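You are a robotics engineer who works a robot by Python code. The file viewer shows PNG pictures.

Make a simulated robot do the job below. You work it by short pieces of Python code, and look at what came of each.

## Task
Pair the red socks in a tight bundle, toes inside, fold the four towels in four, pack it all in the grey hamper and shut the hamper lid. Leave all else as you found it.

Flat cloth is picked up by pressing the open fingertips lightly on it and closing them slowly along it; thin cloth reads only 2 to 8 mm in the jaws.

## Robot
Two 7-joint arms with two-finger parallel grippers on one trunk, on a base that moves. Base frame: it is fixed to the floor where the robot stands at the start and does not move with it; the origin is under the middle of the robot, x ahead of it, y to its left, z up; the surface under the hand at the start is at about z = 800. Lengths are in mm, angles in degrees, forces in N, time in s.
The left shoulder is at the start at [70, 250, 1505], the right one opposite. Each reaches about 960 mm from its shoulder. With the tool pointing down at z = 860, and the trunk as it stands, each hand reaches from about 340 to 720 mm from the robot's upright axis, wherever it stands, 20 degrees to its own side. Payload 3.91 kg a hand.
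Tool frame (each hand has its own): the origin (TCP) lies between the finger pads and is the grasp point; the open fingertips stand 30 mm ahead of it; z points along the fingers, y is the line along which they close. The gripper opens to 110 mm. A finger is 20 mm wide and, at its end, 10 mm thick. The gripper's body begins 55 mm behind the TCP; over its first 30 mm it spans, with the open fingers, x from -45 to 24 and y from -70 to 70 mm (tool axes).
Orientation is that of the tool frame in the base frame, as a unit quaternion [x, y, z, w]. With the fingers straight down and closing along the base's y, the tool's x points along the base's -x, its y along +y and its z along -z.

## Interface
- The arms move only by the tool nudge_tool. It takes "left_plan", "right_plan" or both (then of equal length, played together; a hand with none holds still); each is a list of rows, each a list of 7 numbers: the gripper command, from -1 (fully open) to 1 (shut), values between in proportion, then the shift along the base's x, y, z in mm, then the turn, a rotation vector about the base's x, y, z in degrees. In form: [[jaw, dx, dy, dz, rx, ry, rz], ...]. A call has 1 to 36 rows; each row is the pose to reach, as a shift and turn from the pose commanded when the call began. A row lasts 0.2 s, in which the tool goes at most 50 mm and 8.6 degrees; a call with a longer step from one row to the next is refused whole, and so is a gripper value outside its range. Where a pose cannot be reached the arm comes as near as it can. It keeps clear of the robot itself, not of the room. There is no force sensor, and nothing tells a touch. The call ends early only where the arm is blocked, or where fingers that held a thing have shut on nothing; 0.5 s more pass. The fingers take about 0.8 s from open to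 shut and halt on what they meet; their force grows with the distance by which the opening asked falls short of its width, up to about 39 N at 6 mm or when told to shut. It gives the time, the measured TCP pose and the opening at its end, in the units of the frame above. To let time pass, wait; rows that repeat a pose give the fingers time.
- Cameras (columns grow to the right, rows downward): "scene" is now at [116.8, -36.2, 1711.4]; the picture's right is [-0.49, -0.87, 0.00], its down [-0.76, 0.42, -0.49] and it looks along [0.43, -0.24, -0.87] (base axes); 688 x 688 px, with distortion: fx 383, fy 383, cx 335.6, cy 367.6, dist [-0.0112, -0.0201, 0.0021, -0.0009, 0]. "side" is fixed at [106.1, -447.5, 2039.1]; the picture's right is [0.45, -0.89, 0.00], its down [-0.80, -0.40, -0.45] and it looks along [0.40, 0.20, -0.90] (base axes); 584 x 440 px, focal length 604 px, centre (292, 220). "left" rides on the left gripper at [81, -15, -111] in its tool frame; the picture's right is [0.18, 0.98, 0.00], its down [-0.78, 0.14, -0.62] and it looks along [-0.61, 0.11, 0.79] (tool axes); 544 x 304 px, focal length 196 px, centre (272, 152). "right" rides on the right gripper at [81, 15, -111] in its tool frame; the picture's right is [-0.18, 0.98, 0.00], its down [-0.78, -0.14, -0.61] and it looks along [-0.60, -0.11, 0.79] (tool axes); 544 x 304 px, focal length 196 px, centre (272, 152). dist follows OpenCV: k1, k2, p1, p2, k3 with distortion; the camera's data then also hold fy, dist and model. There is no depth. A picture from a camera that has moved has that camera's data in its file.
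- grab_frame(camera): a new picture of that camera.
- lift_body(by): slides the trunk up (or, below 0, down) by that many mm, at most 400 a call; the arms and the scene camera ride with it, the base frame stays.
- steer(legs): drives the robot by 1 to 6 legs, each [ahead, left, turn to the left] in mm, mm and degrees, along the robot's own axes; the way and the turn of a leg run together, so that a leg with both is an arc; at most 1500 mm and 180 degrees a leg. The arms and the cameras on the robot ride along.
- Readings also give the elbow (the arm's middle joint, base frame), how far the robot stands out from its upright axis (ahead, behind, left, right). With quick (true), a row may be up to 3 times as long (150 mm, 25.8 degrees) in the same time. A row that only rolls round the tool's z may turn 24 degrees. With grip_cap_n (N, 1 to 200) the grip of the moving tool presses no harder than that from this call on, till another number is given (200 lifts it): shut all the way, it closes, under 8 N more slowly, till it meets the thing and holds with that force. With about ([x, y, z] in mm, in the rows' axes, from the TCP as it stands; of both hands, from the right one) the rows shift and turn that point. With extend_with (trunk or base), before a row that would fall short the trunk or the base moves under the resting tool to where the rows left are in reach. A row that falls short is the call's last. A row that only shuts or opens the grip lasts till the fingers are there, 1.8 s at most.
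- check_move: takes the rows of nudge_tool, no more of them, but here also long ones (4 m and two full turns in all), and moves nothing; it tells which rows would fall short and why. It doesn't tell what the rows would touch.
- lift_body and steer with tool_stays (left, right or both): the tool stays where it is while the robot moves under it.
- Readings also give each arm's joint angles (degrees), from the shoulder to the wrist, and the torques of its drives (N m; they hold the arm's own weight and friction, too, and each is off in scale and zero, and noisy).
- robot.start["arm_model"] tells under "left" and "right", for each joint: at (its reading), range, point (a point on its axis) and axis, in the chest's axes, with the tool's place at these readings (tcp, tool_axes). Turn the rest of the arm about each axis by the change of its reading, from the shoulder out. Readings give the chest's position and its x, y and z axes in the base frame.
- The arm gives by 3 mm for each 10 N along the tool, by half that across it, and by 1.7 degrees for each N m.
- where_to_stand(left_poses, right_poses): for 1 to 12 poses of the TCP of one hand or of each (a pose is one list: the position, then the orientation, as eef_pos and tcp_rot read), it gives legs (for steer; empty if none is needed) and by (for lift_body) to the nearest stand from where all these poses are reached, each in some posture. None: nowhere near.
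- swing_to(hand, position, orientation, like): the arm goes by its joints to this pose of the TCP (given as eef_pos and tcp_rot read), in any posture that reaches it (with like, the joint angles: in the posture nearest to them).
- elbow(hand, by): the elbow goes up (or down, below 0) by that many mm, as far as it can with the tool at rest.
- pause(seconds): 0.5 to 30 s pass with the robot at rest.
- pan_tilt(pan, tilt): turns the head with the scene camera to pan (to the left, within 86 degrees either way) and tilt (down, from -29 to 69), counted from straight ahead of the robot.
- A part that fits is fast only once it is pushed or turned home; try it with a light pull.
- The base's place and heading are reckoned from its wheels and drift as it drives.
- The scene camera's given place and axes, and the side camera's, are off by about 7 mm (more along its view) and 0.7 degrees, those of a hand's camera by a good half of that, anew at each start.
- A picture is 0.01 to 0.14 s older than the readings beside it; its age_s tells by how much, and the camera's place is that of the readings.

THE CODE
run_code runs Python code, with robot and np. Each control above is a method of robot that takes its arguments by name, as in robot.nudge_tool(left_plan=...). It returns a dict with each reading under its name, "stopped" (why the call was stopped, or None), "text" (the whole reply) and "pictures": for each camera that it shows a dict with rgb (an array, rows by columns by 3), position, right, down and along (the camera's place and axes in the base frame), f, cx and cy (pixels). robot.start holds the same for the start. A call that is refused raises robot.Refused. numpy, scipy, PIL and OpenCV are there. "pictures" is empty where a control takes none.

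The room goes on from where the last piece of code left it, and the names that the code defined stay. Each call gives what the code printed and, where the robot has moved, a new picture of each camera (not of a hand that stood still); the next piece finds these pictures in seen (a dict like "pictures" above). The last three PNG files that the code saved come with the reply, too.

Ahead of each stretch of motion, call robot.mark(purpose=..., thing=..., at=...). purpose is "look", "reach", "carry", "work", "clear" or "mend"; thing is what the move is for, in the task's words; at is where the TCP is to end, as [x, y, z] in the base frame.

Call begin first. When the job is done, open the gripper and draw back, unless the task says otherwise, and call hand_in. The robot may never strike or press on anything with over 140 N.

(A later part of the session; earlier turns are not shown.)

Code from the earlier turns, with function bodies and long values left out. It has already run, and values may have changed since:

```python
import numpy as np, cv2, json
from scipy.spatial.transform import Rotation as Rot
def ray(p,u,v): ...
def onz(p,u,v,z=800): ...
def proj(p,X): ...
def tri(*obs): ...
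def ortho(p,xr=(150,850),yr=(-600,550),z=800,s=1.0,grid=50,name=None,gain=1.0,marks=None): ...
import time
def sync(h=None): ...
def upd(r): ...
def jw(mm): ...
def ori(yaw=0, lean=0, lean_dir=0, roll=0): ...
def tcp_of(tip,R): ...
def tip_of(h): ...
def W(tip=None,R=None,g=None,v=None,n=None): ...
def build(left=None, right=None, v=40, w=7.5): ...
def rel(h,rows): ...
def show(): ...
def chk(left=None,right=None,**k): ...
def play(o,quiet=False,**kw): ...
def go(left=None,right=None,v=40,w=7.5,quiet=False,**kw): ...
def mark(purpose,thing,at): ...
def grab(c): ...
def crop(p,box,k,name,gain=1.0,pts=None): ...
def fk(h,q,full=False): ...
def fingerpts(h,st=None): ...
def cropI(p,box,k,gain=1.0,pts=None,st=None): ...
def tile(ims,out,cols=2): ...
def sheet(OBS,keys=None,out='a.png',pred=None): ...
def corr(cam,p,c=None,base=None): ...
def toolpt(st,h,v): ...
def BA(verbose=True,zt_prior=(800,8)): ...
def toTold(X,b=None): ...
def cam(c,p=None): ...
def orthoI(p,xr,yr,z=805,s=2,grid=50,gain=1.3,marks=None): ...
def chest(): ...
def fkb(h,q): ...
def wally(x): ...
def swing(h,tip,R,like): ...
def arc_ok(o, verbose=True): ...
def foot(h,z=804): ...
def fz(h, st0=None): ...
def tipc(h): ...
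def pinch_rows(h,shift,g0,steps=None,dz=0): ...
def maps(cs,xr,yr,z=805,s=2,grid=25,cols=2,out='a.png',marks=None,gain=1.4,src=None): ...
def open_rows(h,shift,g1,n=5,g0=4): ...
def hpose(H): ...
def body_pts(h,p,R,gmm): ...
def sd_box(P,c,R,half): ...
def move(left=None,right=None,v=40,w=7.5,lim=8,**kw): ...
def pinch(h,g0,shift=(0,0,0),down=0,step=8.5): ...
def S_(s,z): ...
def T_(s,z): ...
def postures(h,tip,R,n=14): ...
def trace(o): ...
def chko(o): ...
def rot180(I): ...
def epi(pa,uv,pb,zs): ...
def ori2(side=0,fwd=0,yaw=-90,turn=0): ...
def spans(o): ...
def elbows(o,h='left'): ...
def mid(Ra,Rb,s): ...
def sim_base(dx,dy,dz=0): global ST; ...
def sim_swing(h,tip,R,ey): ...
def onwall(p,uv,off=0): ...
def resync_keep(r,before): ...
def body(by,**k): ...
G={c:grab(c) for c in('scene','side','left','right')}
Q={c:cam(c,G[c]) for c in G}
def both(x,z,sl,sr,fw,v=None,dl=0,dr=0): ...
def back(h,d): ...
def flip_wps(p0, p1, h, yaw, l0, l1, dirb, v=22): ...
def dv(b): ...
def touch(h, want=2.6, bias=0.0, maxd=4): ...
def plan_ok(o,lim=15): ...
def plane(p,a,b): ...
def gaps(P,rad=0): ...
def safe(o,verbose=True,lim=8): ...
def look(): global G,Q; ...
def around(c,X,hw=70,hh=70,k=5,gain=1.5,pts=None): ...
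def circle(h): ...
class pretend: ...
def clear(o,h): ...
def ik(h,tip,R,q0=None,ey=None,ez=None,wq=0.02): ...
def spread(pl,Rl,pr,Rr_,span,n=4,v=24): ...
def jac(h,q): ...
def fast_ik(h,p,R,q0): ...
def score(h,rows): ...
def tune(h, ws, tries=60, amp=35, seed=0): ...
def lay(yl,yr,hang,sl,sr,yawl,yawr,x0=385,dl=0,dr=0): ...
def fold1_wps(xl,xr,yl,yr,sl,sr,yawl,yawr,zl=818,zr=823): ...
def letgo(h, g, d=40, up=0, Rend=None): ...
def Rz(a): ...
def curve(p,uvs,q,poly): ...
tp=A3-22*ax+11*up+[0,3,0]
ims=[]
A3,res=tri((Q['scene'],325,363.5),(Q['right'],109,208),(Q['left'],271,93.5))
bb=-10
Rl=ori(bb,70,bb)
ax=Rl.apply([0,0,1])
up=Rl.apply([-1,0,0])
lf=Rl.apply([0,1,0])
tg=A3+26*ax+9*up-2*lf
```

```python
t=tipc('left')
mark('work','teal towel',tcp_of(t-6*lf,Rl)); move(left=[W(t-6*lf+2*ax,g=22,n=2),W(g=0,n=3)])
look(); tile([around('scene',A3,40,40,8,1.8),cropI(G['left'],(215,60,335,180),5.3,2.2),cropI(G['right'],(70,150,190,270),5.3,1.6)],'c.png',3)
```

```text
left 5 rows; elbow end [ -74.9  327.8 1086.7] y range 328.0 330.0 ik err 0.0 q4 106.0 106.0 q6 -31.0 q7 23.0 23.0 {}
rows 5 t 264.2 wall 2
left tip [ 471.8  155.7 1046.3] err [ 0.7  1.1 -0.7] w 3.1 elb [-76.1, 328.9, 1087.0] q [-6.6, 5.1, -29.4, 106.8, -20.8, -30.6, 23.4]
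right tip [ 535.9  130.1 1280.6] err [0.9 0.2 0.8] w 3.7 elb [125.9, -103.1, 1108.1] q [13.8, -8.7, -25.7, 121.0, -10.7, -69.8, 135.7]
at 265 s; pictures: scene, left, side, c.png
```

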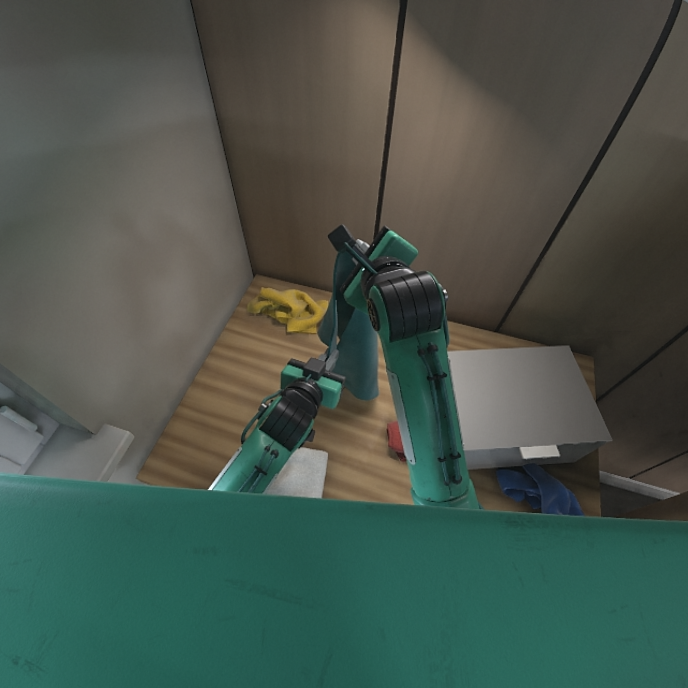

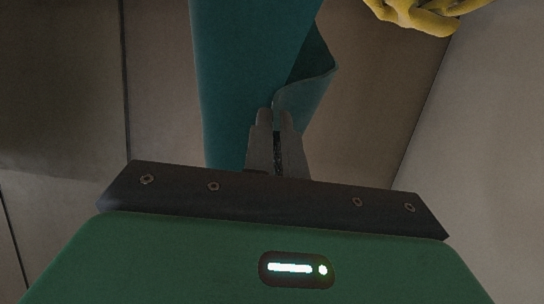

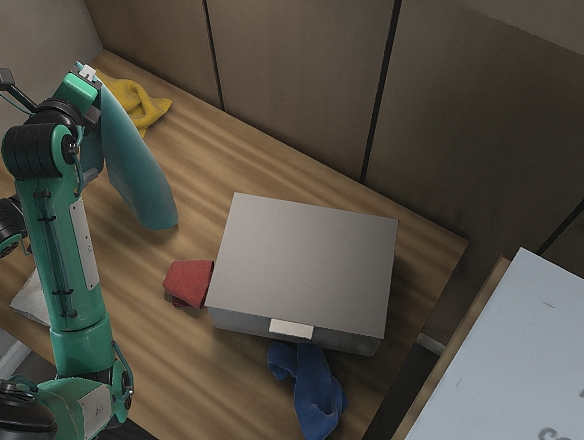

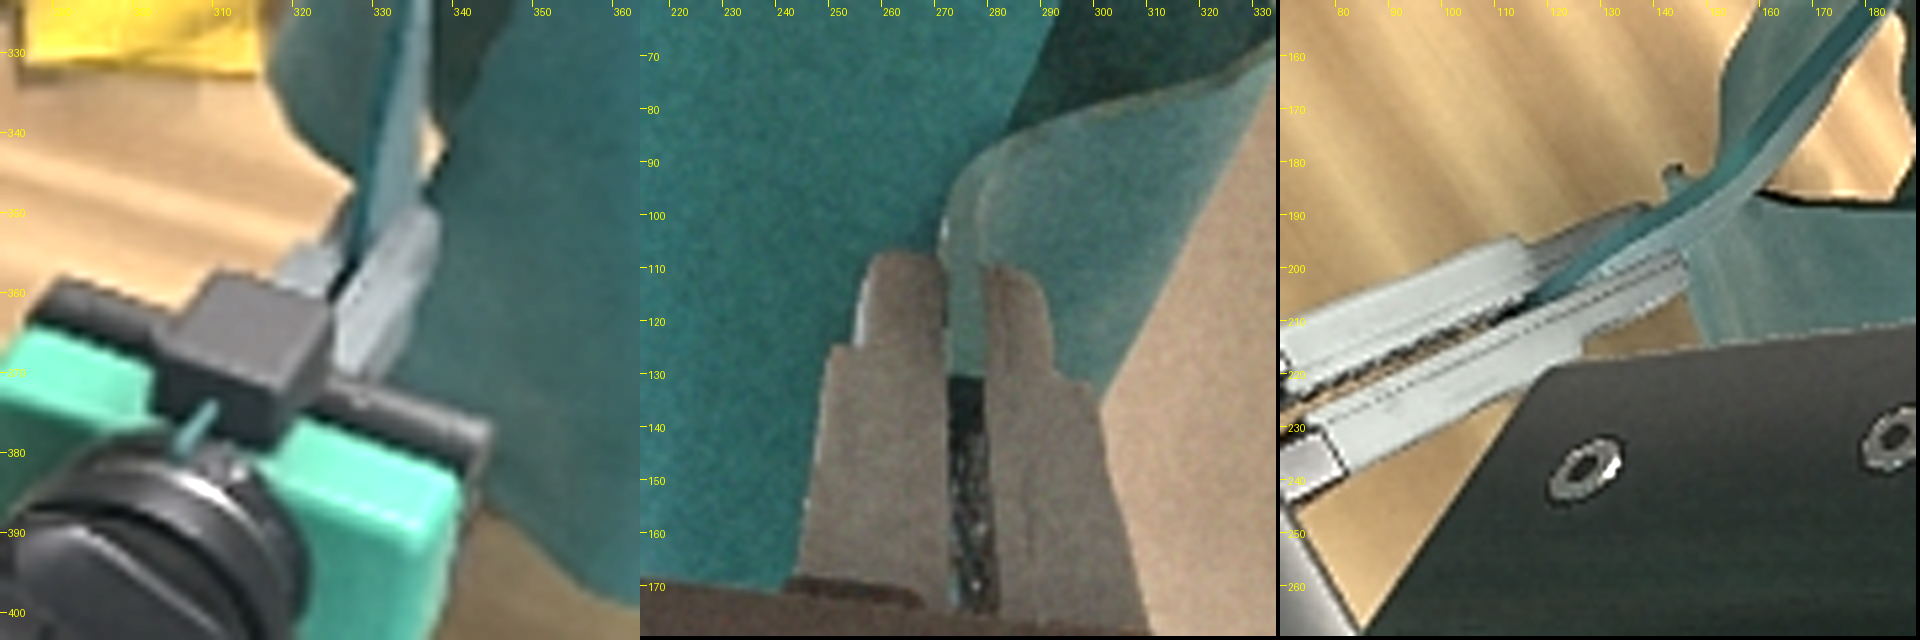

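```python
Rl1=ori2(-16,38,-90); Rr1=ori2(28,38,-90)
Lw,Rw=spread([440,316,1215],Rl1,[440,70,1220],Rr1,12)
safe(build(Lw,Rw))
Lw=tune('left',Lw,amp=25); o=build(Lw,Rw); print(spans(o).round()); plan_ok(o,8)
```

```text
left 12 rows; elbow end [  73.1  655.4 1322.1] y range 377.0 655.0 ik err 0.0 q4 109.0 128.0 q6 -64.0 q7 -40.0 20.0 {'arm-wall': (-120, 11), 'upper-wall': (-130, 11), 'elbow-wall': (-145, 11)}
right 12 rows; elbow end [ 128.1 -193.7 1100. ] y range -194.0 -111.0 ik err 0.0 q4 122.0 132.0 q6 -95.0 q7 121.0 134.0 {}
NOT SAFE
left bend [-4.2 21.5 30.4] {'cl': np.float64(-54.45279394450756), 'err': np.float64(0.8914708459937077), 'sw': np.float64(44.30713439818866), 'jm': np.float64(11.85130482850488), 'el': array([  52.,  567., 1195.]), 'q': array([ 21.,  38., -23., 128.,  43., -83., -58.])}
[240. 237. 235. 234. 232. 233. 232. 233. 235. 237. 238. 240. 242. 244. 246. 246.]
left 16 rows; elbow end [  52.4  566.2 1194.3] y range 332.0 566.0 ik err 0.0 q4 110.0 128.0 q6 -93.0 q7 -58.0 20.0 {'arm-wall': (-29, 15), 'upper-wall': (-39, 15), 'elbow-wall': (-54, 15)}
right 16 rows; elbow end [ 128.1 -193.8 1100. ] y range -194.0 -110.0 ik err 0.0 q4 122.0 132.0 q6 -95.0 q7 121.0 134.0 {}
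NOT SAFE
at 265 s; pictures: none, as the robot has not moved
```

```python
def bend(ws,v): 
    n=len(ws); return [dict(w,R=Rot.from_rotvec(np.radians(v)*np.sin(np.pi*(i+1)/n))*w['R']) for i,w in enumerate(ws)]
t0=time.time()
for x,z,f,s,yaw in((440,1200,38,-16,-90),(500,1200,38,-16,-90),(500,1200,20,-10,-90),(500,1200,55,-10,-90),(500,1200,55,0,-90),(500,1200,45,-10,-65)):
    L,R_=spread([x,306,z],ori2(s,f,yaw),[x,60,z+5],Rr1,12)
    print(x,z,f,s,yaw,end=' '); tune('left',L,tries=50,amp=32)
print(time.time()-t0)
```

```text
440 1200 38 -16 -90 left bend [16.  -7.  44.5] {'cl': np.float64(34.09873626694002), 'err': np.float64(0.10311687186512995), 'sw': np.float64(27.16585826118055), 'jm': np.float64(10.086218510695897), 'el': array([  44.,  479., 1134.]), 'q': array([ 15.,  24., -14., 127.,  35., -91., -70.])}
500 1200 38 -16 -90 left bend [16.  -7.  44.5] {'cl': np.float64(43.990043113594595), 'err': np.float64(0.098835303954149), 'sw': np.float64(25.105938028608946), 'jm': np.float64(10.104002724558256), 'el': array([  91.,  464., 1143.]), 'q': array([ 22.,  20., -15., 117.,  34., -89., -73.])}
500 1200 20 -10 -90 left bend [ 20.8 -15.9  34.2] {'cl': np.float64(19.97766072112364), 'err': np.float64(0.05718862830476724), 'sw': np.float64(31.371097846720005), 'jm': np.float64(10.338252696566702), 'el': array([ 158.,  482., 1187.]), 'q': array([  34.,   22.,  -24.,  109.,   40., -106.,  -63.])}
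500 1200 55 -10 -90 left bend [16.  -7.  44.5] {'cl': np.float64(20.71848840279324), 'err': np.float64(0.15581956329328397), 'sw': np.float64(32.1947449010329), 'jm': np.float64(11.903575120540095), 'el': array([  38.,  493., 1140.]), 'q': array([ 14.,  26., -22., 123.,  20., -69., -67.])}
500 1200 55 0 -90 left bend [21.1 -0.3 41.1] {'cl': np.float64(74.17134333959345), 'err': np.float64(0.037281038770733514), 'sw': np.float64(19.867219830473736), 'jm': np.float64(10.899867553667537), 'el': array([  41.,  421., 1111.]), 'q': array([ 12.,  15., -20., 124.,   3., -77., -71.])}
500 1200 45 -10 -65 left bend [20.   9.3 39.6] {'cl': np.float64(97.00638697906925), 'err': np.float64(0.05384944891076872), 'sw': np.float64(12.052360388072843), 'jm': np.float64(9.725005363208712), 'el': array([  70.,  388., 1111.]), 'q': array([ 16.,   9., -10., 121.,  19., -88., -58.])}
5.847097873687744
at 265 s; pictures: none, as the robot has not moved
```

```python
Lw,Rw=spread([480,312,1205],ori2(-10,45,-75),[480,68,1210],ori2(28,42,-90),12)
Lw=tune('left',Lw,tries=70,amp=30); o=build(Lw,Rw); print(spans(o).round())
if plan_ok(o,8):
    mark('work','teal towel',tcp_of(Lw[-1]['tip'],Lw[-1]['R'])); play(o); time.sleep(3)
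    look(); X=[480,190,1030]; tile([around('scene',X,120,110,3.5,1.6),around('side',X,120,120,3.2,1.6),cropI(G['left'],(0,0,544,304),1.5,1.6),cropI(G['right'],(0,0,544,304),1.5,1.6)],'a.png')
```

```text
left bend [28.   7.3 34.1] {'cl': np.float64(75.9188119183689), 'err': np.float64(0.053934750365939844), 'sw': np.float64(17.461076868789103), 'jm': np.float64(10.25346268964551), 'el': array([  56.,  421., 1115.]), 'q': array([ 15.,  14., -11., 124.,  22., -88., -64.])}
[243. 241. 239. 236. 235. 234. 232. 231. 231. 232. 235. 236. 238. 241. 244. 244.]
left 16 rows; elbow end [  56.4  420.4 1114.8] y range 263.0 420.0 ik err 0.0 q4 107.0 125.0 q6 -89.0 q7 -64.0 21.0 {}
right 16 rows; elbow end [ 139.2 -208.7 1103.8] y range -209.0 -107.0 ik err 0.0 q4 121.0 127.0 q6 -87.0 q7 119.0 135.0 {}
hands gap 49
check: every row is in reach
rows 16 t 268.6 wall 6
left tip [ 480.8  313.4 1204.8] err [ 0.8  1.4 -0.2] w 3.1 elb [54.9, 420.0, 1115.0] q [14.2, 14.6, -10.9, 125.0, 21.9, -88.3, -63.7]
right tip [ 480.8   69.1 1210.7] err [0.8 1.2 0.8] w 3.7 elb [140.1, -207.1, 1103.0] q [13.4, 6.3, -22.9, 127.2, 14.0, -87.4, 119.0]
at 272 s; pictures: scene, right, left, side, a.png
```

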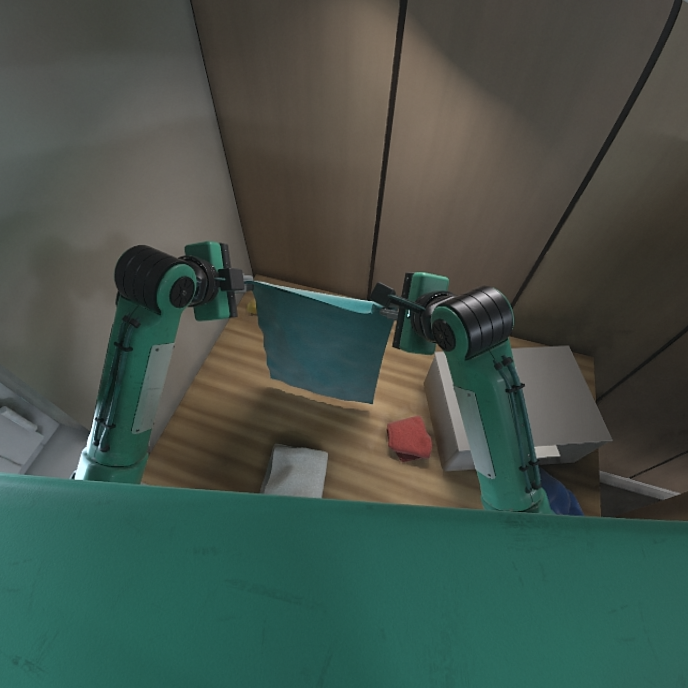

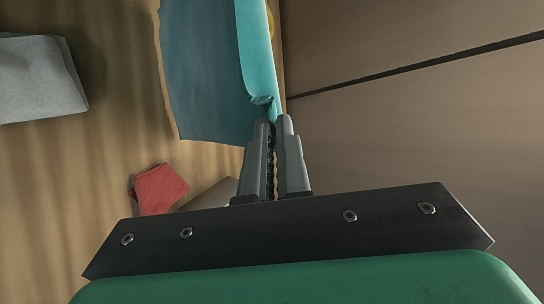

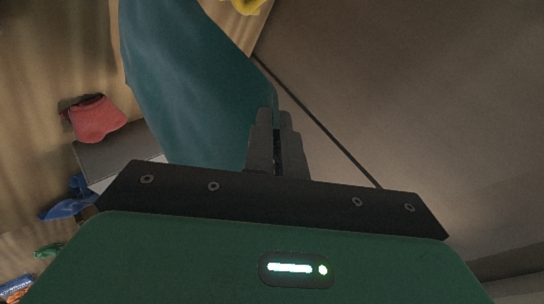

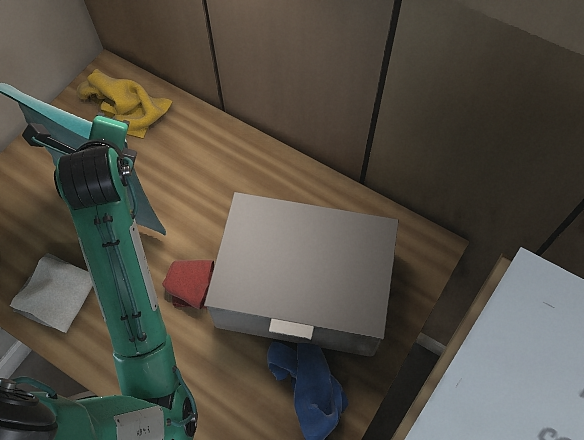

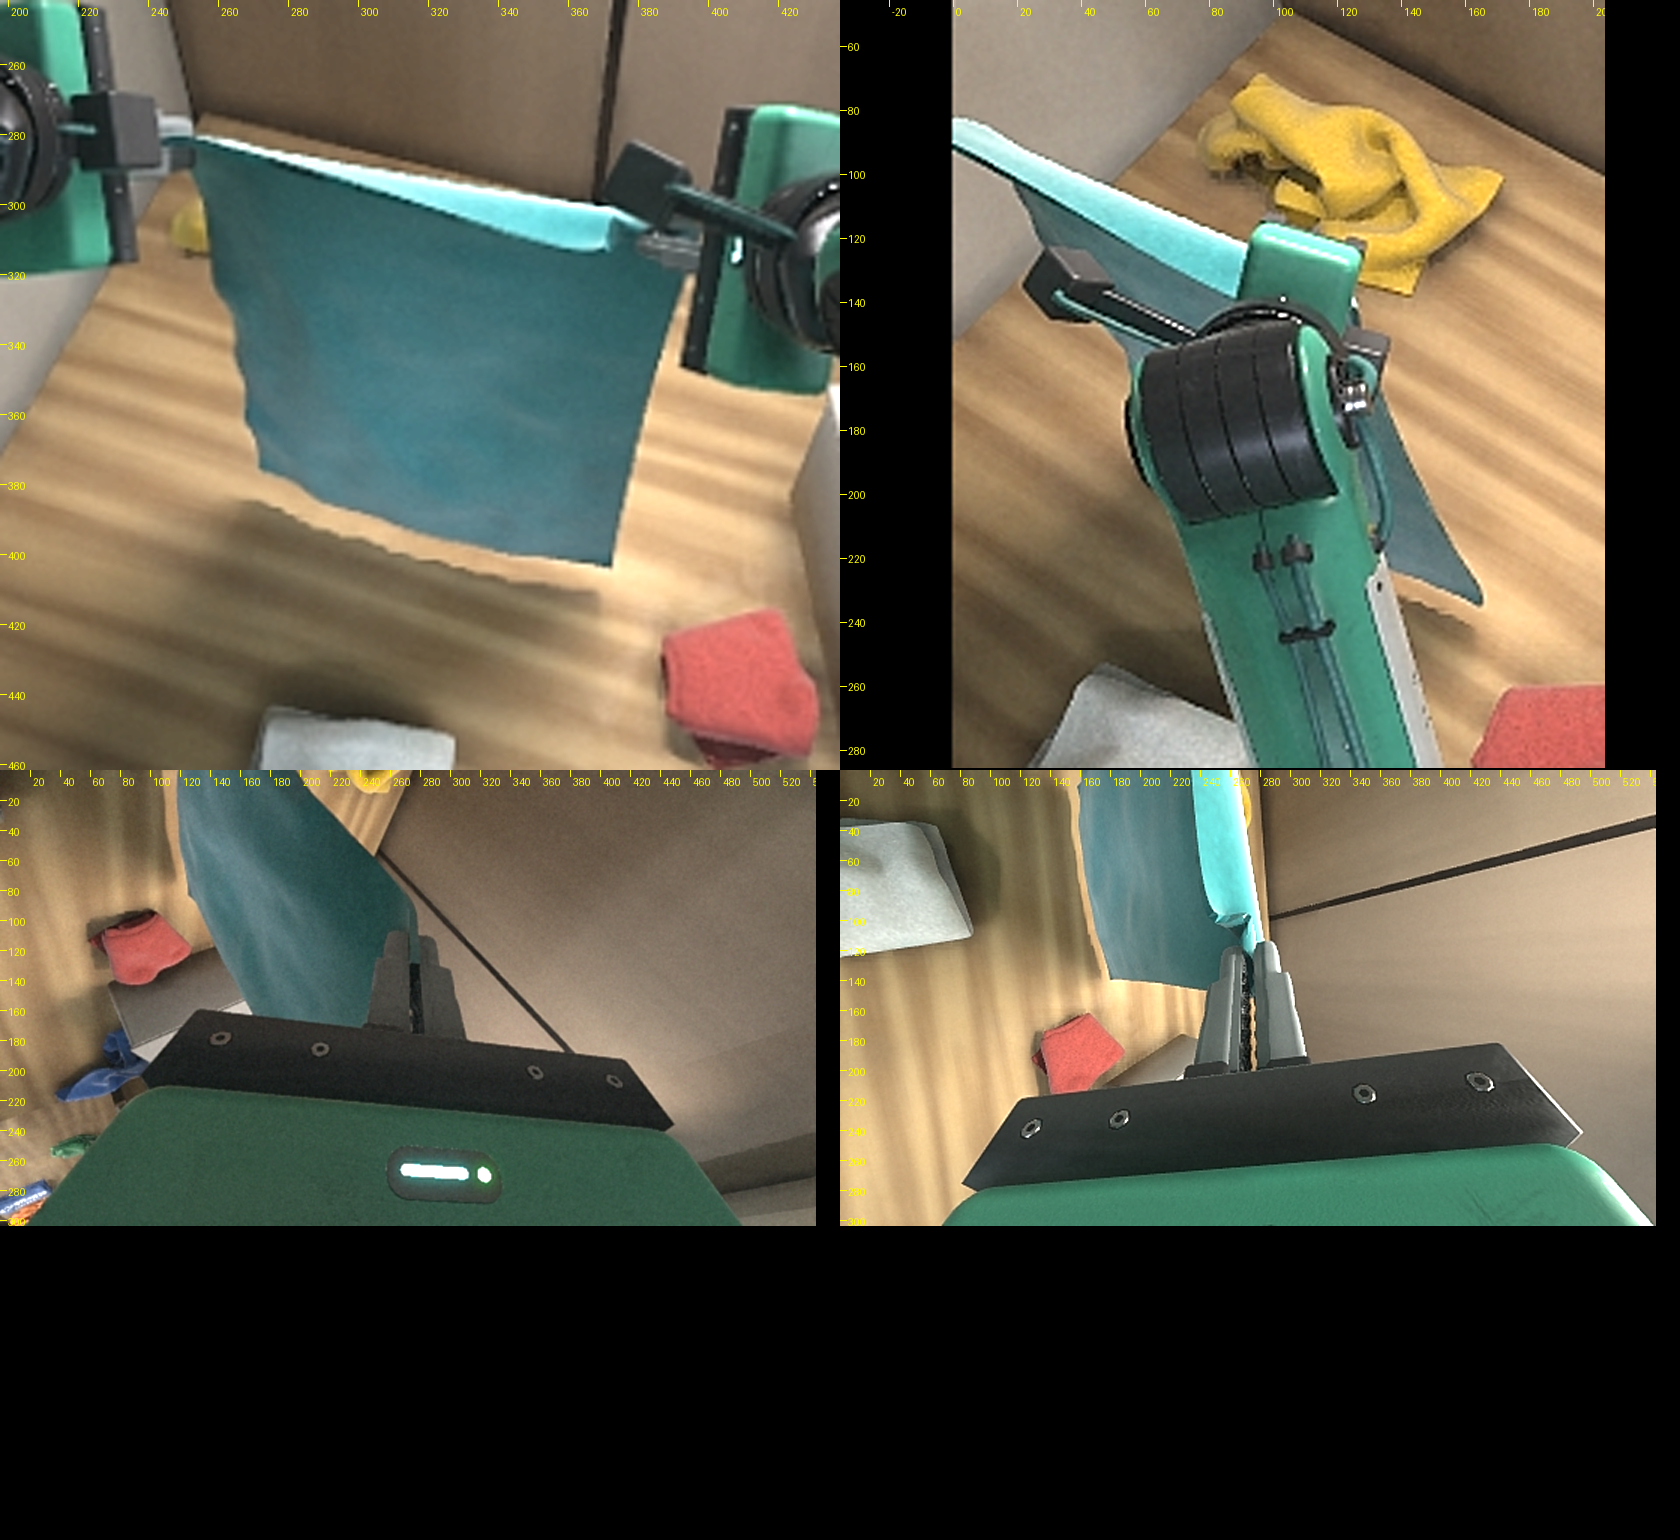

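```python
look()
BR,res=tri((Q['scene'],372,403.5),(Q['side'],165,235),(Q['right'],180,139),(Q['left'],124,83)); print(BR,res)
print(onz(Q['scene'],272,375,BR[2]),onz(Q['scene'],272,375,BR[2]-10))
tile([around('scene',BR,30,30,10,1.6,[proj(Q['scene'],BR)]),around('side',BR,30,30,10,1.6,[proj(Q['side'],BR)]),cropI(G['right'],(210,60,310,160),6,1.4)],'c.png',3)
```

```text
[485.7  59.1 826.6] [2.7, 2.3, 3.5, 7.4]
[515.9 331.7 826.6] [521.3 334.7 816.6]
at 272 s; pictures: c.png
```

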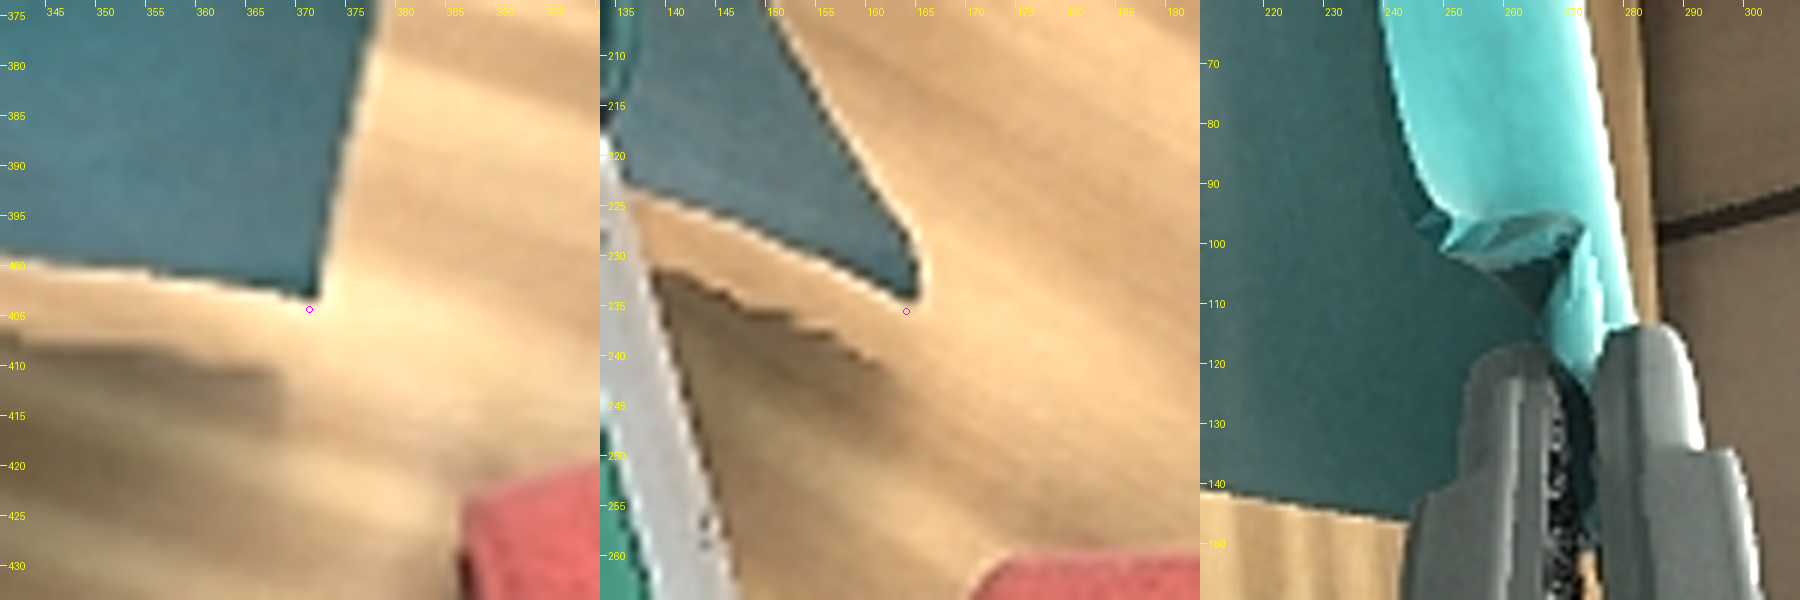

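```python
def lay2(yl,yr,hang,sl,sr,yawl,yawr,x0=385,dl=0,dr=0):
    zt=800+hang; k=hang/262
    P=[(x0,zt+24,34,16),(x0+3,zt+2,30,16),(x0+50*k,zt-38*k,24,24),(x0+113*k,zt-90*k,16,28),(x0+171*k,800+.48*hang,10,24)]
    return [W([x,yl,z+dl],ori2(sl,f,yawl),v=v) for x,z,f,v in P],[W([x,yr,z+5+dr],ori2(sr,f,yawr),v=v) for x,z,f,v in P]
Lw,Rw=lay2(312,68,380,-10,24,-82,-90,x0=378)
o=build(Lw,Rw); print(spans(o).round()); plan_ok(o,8)
def f1(p0,xe,ye,s,yaw,ze,fe=38,dz=0):
    h=p0[2]-800
    P=[(0.28,800+.92*h,14,28),(0.61,800+.72*h,22,28),(0.86,800+max(55+dz,.40*h),fe-7,22),(1,ze,fe,14)]
    return [W([p0[0]+(xe-p0[0])*f,p0[1]+(ye-p0[1])*f,z],ori2(s,fw,yaw),v=v) for f,z,fw,v in P]
o2=build(Lw+f1(Lw[-1]['tip'],408,314,-10,-82,818,36),Rw+f1(Rw[-1]['tip'],412,68,24,-90,823,36,5)); safe(o2)
```

```text
[244. 244. 244. 244. 244. 244. 244. 244. 244. 244. 244. 244. 244. 244. 244. 244. 244. 244. 244. 244. 244.]
left 21 rows; elbow end [ 219.   379.7 1192.9] y range 380.0 447.0 ik err 0.0 q4 56.0 137.0 q6 -105.0 q7 -78.0 -62.0 {}
right 21 rows; elbow end [ 246.2 -153.2 1154.7] y range -206.0 -153.0 ik err 0.0 q4 68.0 139.0 q6 -103.0 q7 109.0 126.0 {}
check: every row is in reach
left 34 rows; elbow end [ -71.2  404.5 1097.2] y range 381.0 447.0 ik err 0.0 q4 58.0 137.0 q6 -105.0 q7 -80.0 -62.0 {'hand-table': (35, 33)}
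right 34 rows; elbow end [ -12.2 -203.3 1088.5] y range -206.0 -155.0 ik err 0.0 q4 69.0 139.0 q6 -103.0 q7 108.0 126.0 {'hand-table': (24, 33)}
at 272 s; pictures: scene, side
```

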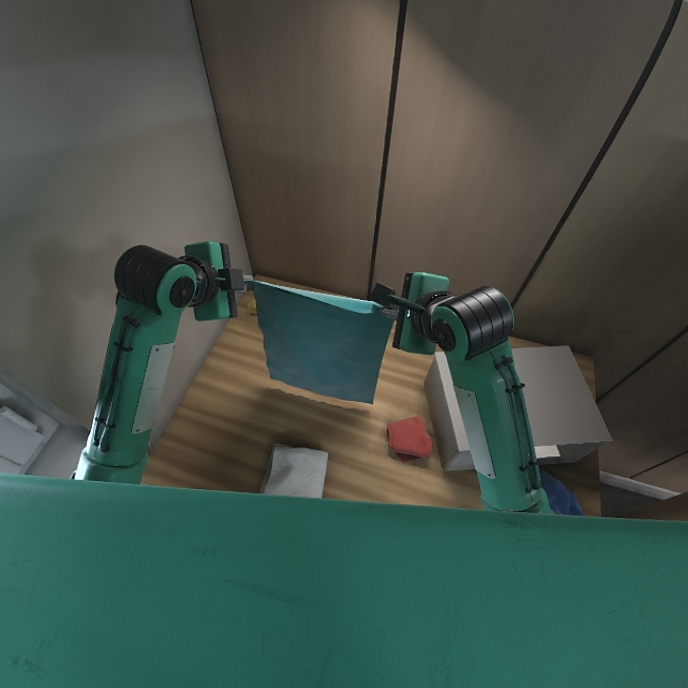

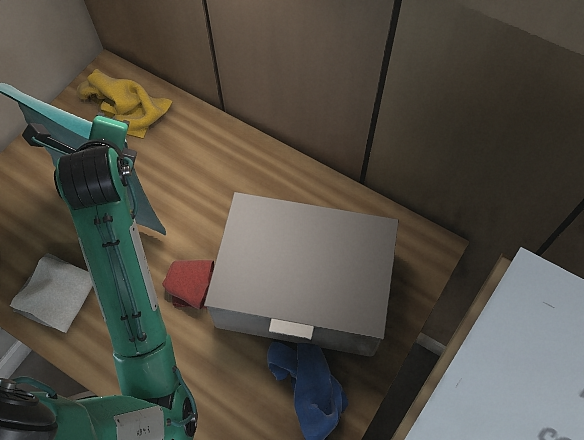

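```python
mark('work','teal towel',tcp_of(Lw[-1]['tip'],Lw[-1]['R'])); play(o)
look(); maps(['scene','side'],(330,720),(0,400),z=803,s=1.8,grid=25,out='a.png')
```

```text
rows 21 t 276.6 wall 7
left tip [628.3 311.7 981.1] err [ 2.3 -0.2 -1.3] w 2.8 elb [215.0, 382.9, 1191.0] q [39.5, 6.4, -21.0, 58.1, 27.1, -82.8, -76.9]
right tip [628.   68.1 987.6] err [2.  0.1 0.2] w 3.4 elb [243.0, -154.0, 1151.9] q [30.6, 0.4, -14.3, 69.2, 26.5, -81.0, 108.9]
at 277 s; pictures: scene, right, left, side, a.png
```

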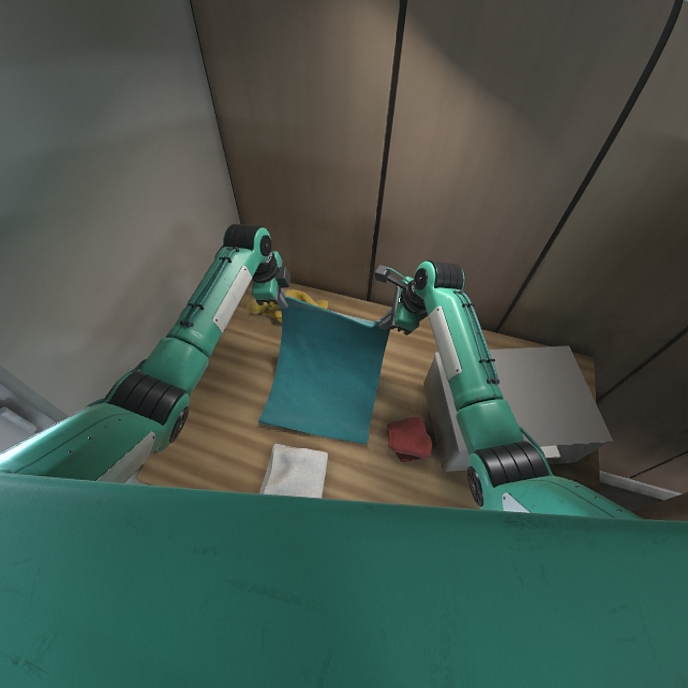

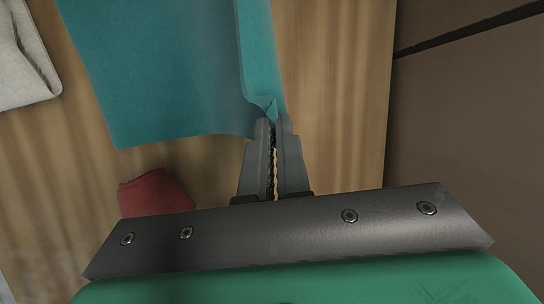

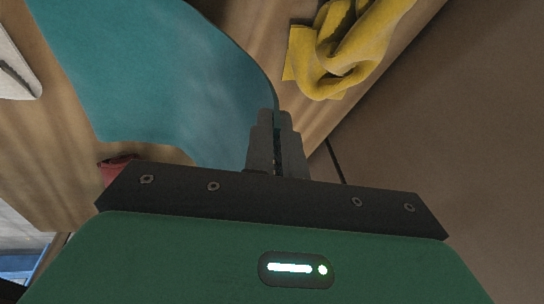

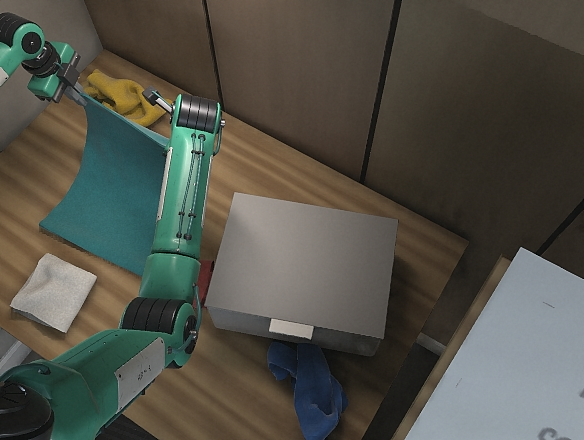

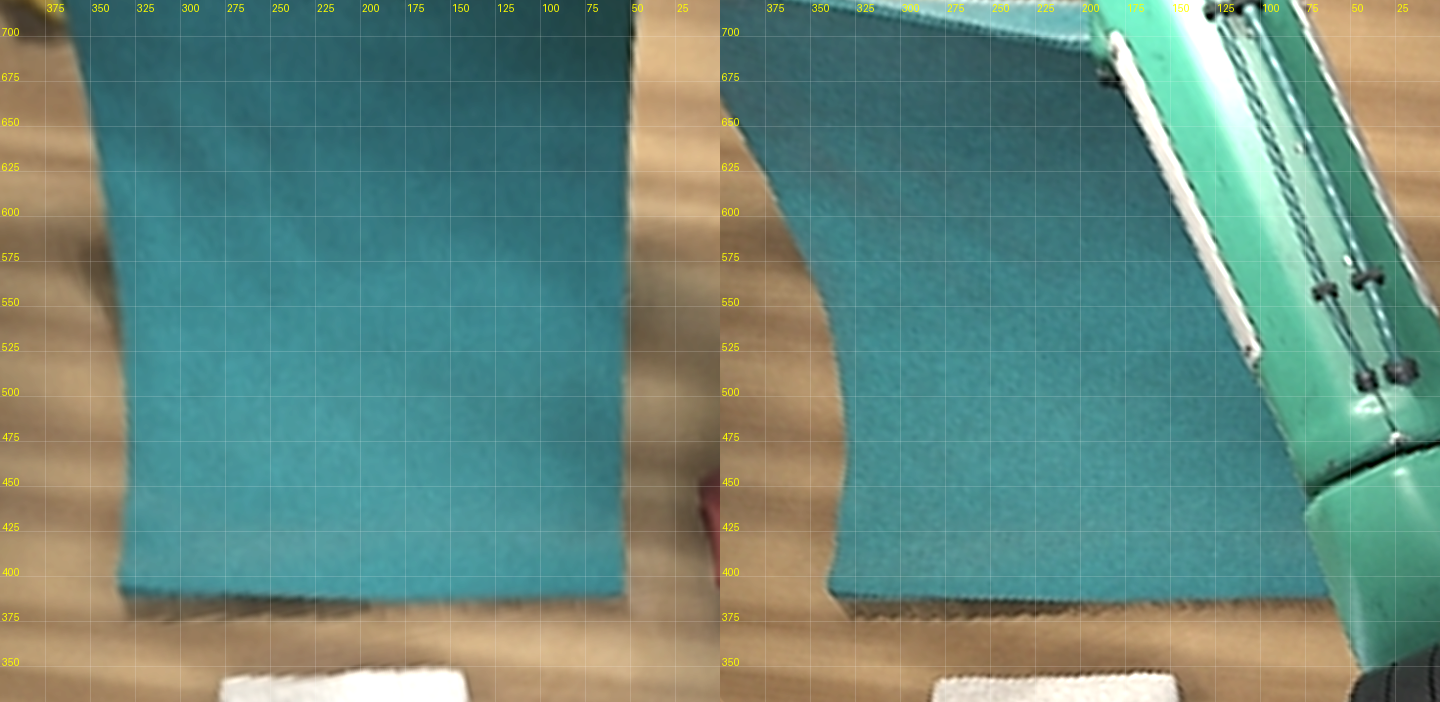

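```python
look()
tile([cropI(G['right'],(60,90,180,170),7,1.9),around('side',[390,325,805],40,30,10,1.9),around('scene',[390,300,805],40,30,10,1.9),cropI(G['left'],(60,100,160,170),8,2.2)],'c.png',2)
```

```text
at 277 s; pictures: c.png
```

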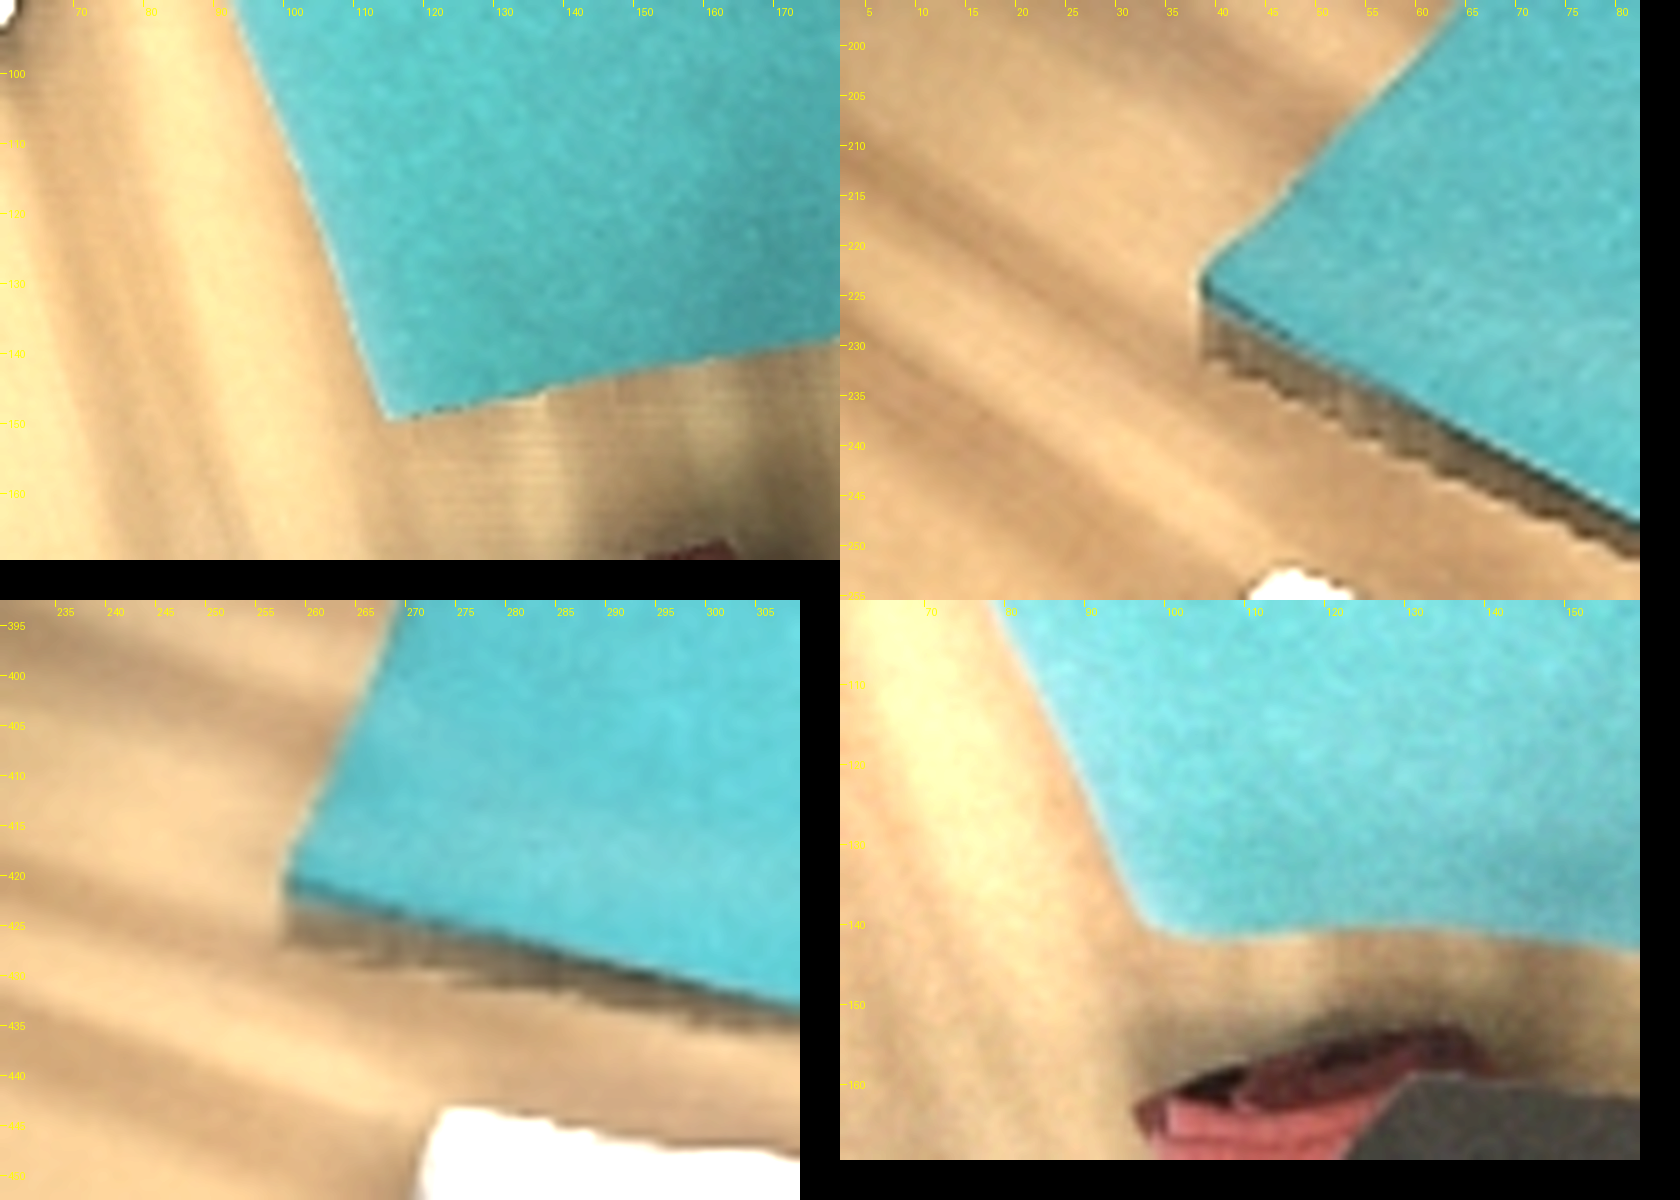

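```python
def tealmask(im):
    im=im.astype(float); return (im[...,1]-im[...,0]>0.18*im[...,1])&(im[...,2]-im[...,0]>0.18*im[...,2])&(im[...,1]>25)
def leftedge(c,v0,v1,u0,u1):
    im=G[c]['rgb'].astype(float); s=(im[...,2]-im[...,0])/(im[...,2]+im[...,0]+1); out=[]
    for v in range(v0,v1):
        r=s[v,u0:u1]; k=np.argmax(r>0.06)
        if k>0: out.append((u0+k-1+(0.06-r[k-1])/(r[k]-r[k-1]),v))
    return np.array(out)
es=leftedge('scene',315,421,250,300); ed=leftedge('side',112,224,30,110)
P=[]
for uv in list(ed[::8])+[ed[-1]]:
    best=min((tri((Q['side'],*uv),(Q['scene'],*s)) for s in np.concatenate([np.linspace(a,b,3) for a,b in zip(es,es[1:])])),key=lambda t:max(t[1])); P.append(best[0]); print(uv.round(1),best)
P=np.array([tip_of('left')]+P); print(np.linalg.norm(np.diff(P,axis=0),axis=1).sum())
```

```text
[ 85.7 112. ] (array([625.5, 321. , 949.1]), [0.0, 0.0])
[ 87. 120.] (array([621.3, 324.2, 922.9]), [0.0, 0.0])
[ 86.9 128. ] (array([610.8, 323.3, 906.6]), [0.3, 0.3])
[ 85.8 136. ] (array([598.4, 323.5, 890.5]), [0.1, 0.1])
[ 84.6 144. ] (array([586. , 323.7, 875.3]), [0.3, 0.3])
[ 82.5 152. ] (array([571.8, 325.3, 860.1]), [0.1, 0.1])
[ 81.3 160. ] (array([560.3, 328.2, 840.1]), [0.0, 0.0])
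[ 79.6 168. ] (array([547.1, 330.4, 822.1]), [0.1, 0.1])
[ 76.4 176. ] (array([528.6, 329.1, 815.2]), [0.2, 0.2])
[ 71.9 184. ] (array([508.2, 329.4, 809.3]), [0.2, 0.2])
[ 67.1 192. ] (array([486.6, 328.5, 806.4]), [0.2, 0.2])
[ 61.5 200. ] (array([464. , 329.1, 803.6]), [0.2, 0.2])
[ 53.5 208. ] (array([436.8, 327.3, 812.9]), [0.3, 0.3])
[ 46.5 216. ] (array([413.4, 330.5, 810.1]), [0.2, 0.2])
[ 39.2 223. ] (array([390.1, 329.6, 818. ]), [0.0, 0.0])
348.9226289312249
at 277 s; pictures: none, as the robot has not moved
```

```python
P=[(540,1070,16,30),(440,1150,24,28),(385,1185,28,20),(370,1192,30,10)]
Lw=[W([x,312,z-2],ori2(-10,f,-86),v=v) for x,z,f,v in P]; Rw=[W([x,68,z+4],ori2(24,f,-90),v=v) for x,z,f,v in P]
o=build(Lw,Rw)
if plan_ok(o,8):
    mark('mend','teal towel',tcp_of(Lw[-1]['tip'],Lw[-1]['R'])); play(o); time.sleep(2.5)
    look(); tile([around('scene',[390,190,830],90,60,5,1.7),around('side',[390,190,830],90,70,4.5,1.7),cropI(G['left'],(0,0,300,200),3,1.9),cropI(G['right'],(0,0,300,200),3,1.6)],'a.png')
```

```text
left 14 rows; elbow end [  19.9  472.3 1124.8] y range 395.0 472.0 ik err 0.0 q4 67.0 136.0 q6 -105.0 q7 -76.0 -62.0 {'elbow-wall': (43, 13)}
right 14 rows; elbow end [  91.  -187.4 1091. ] y range -187.0 -158.0 ik err 0.0 q4 77.0 138.0 q6 -105.0 q7 111.0 126.0 {}
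check: every row is in reach
rows 14 t 281.1 wall 6
left tip [ 369.7  312.4 1190.6] err [-0.2  0.3  0.6] w 2.8 elb [19.0, 493.1, 1136.2] q [11.3, 26.6, -15.0, 136.4, 33.1, -102.7, -58.6]
right tip [ 370.2   68.1 1197.3] err [0.3 0.1 1.4] w 3.4 elb [94.2, -190.1, 1091.0] q [7.2, 3.1, -29.0, 138.1, 8.5, -104.8, 127.1]
at 284 s; pictures: scene, right, left, side, a.png
```

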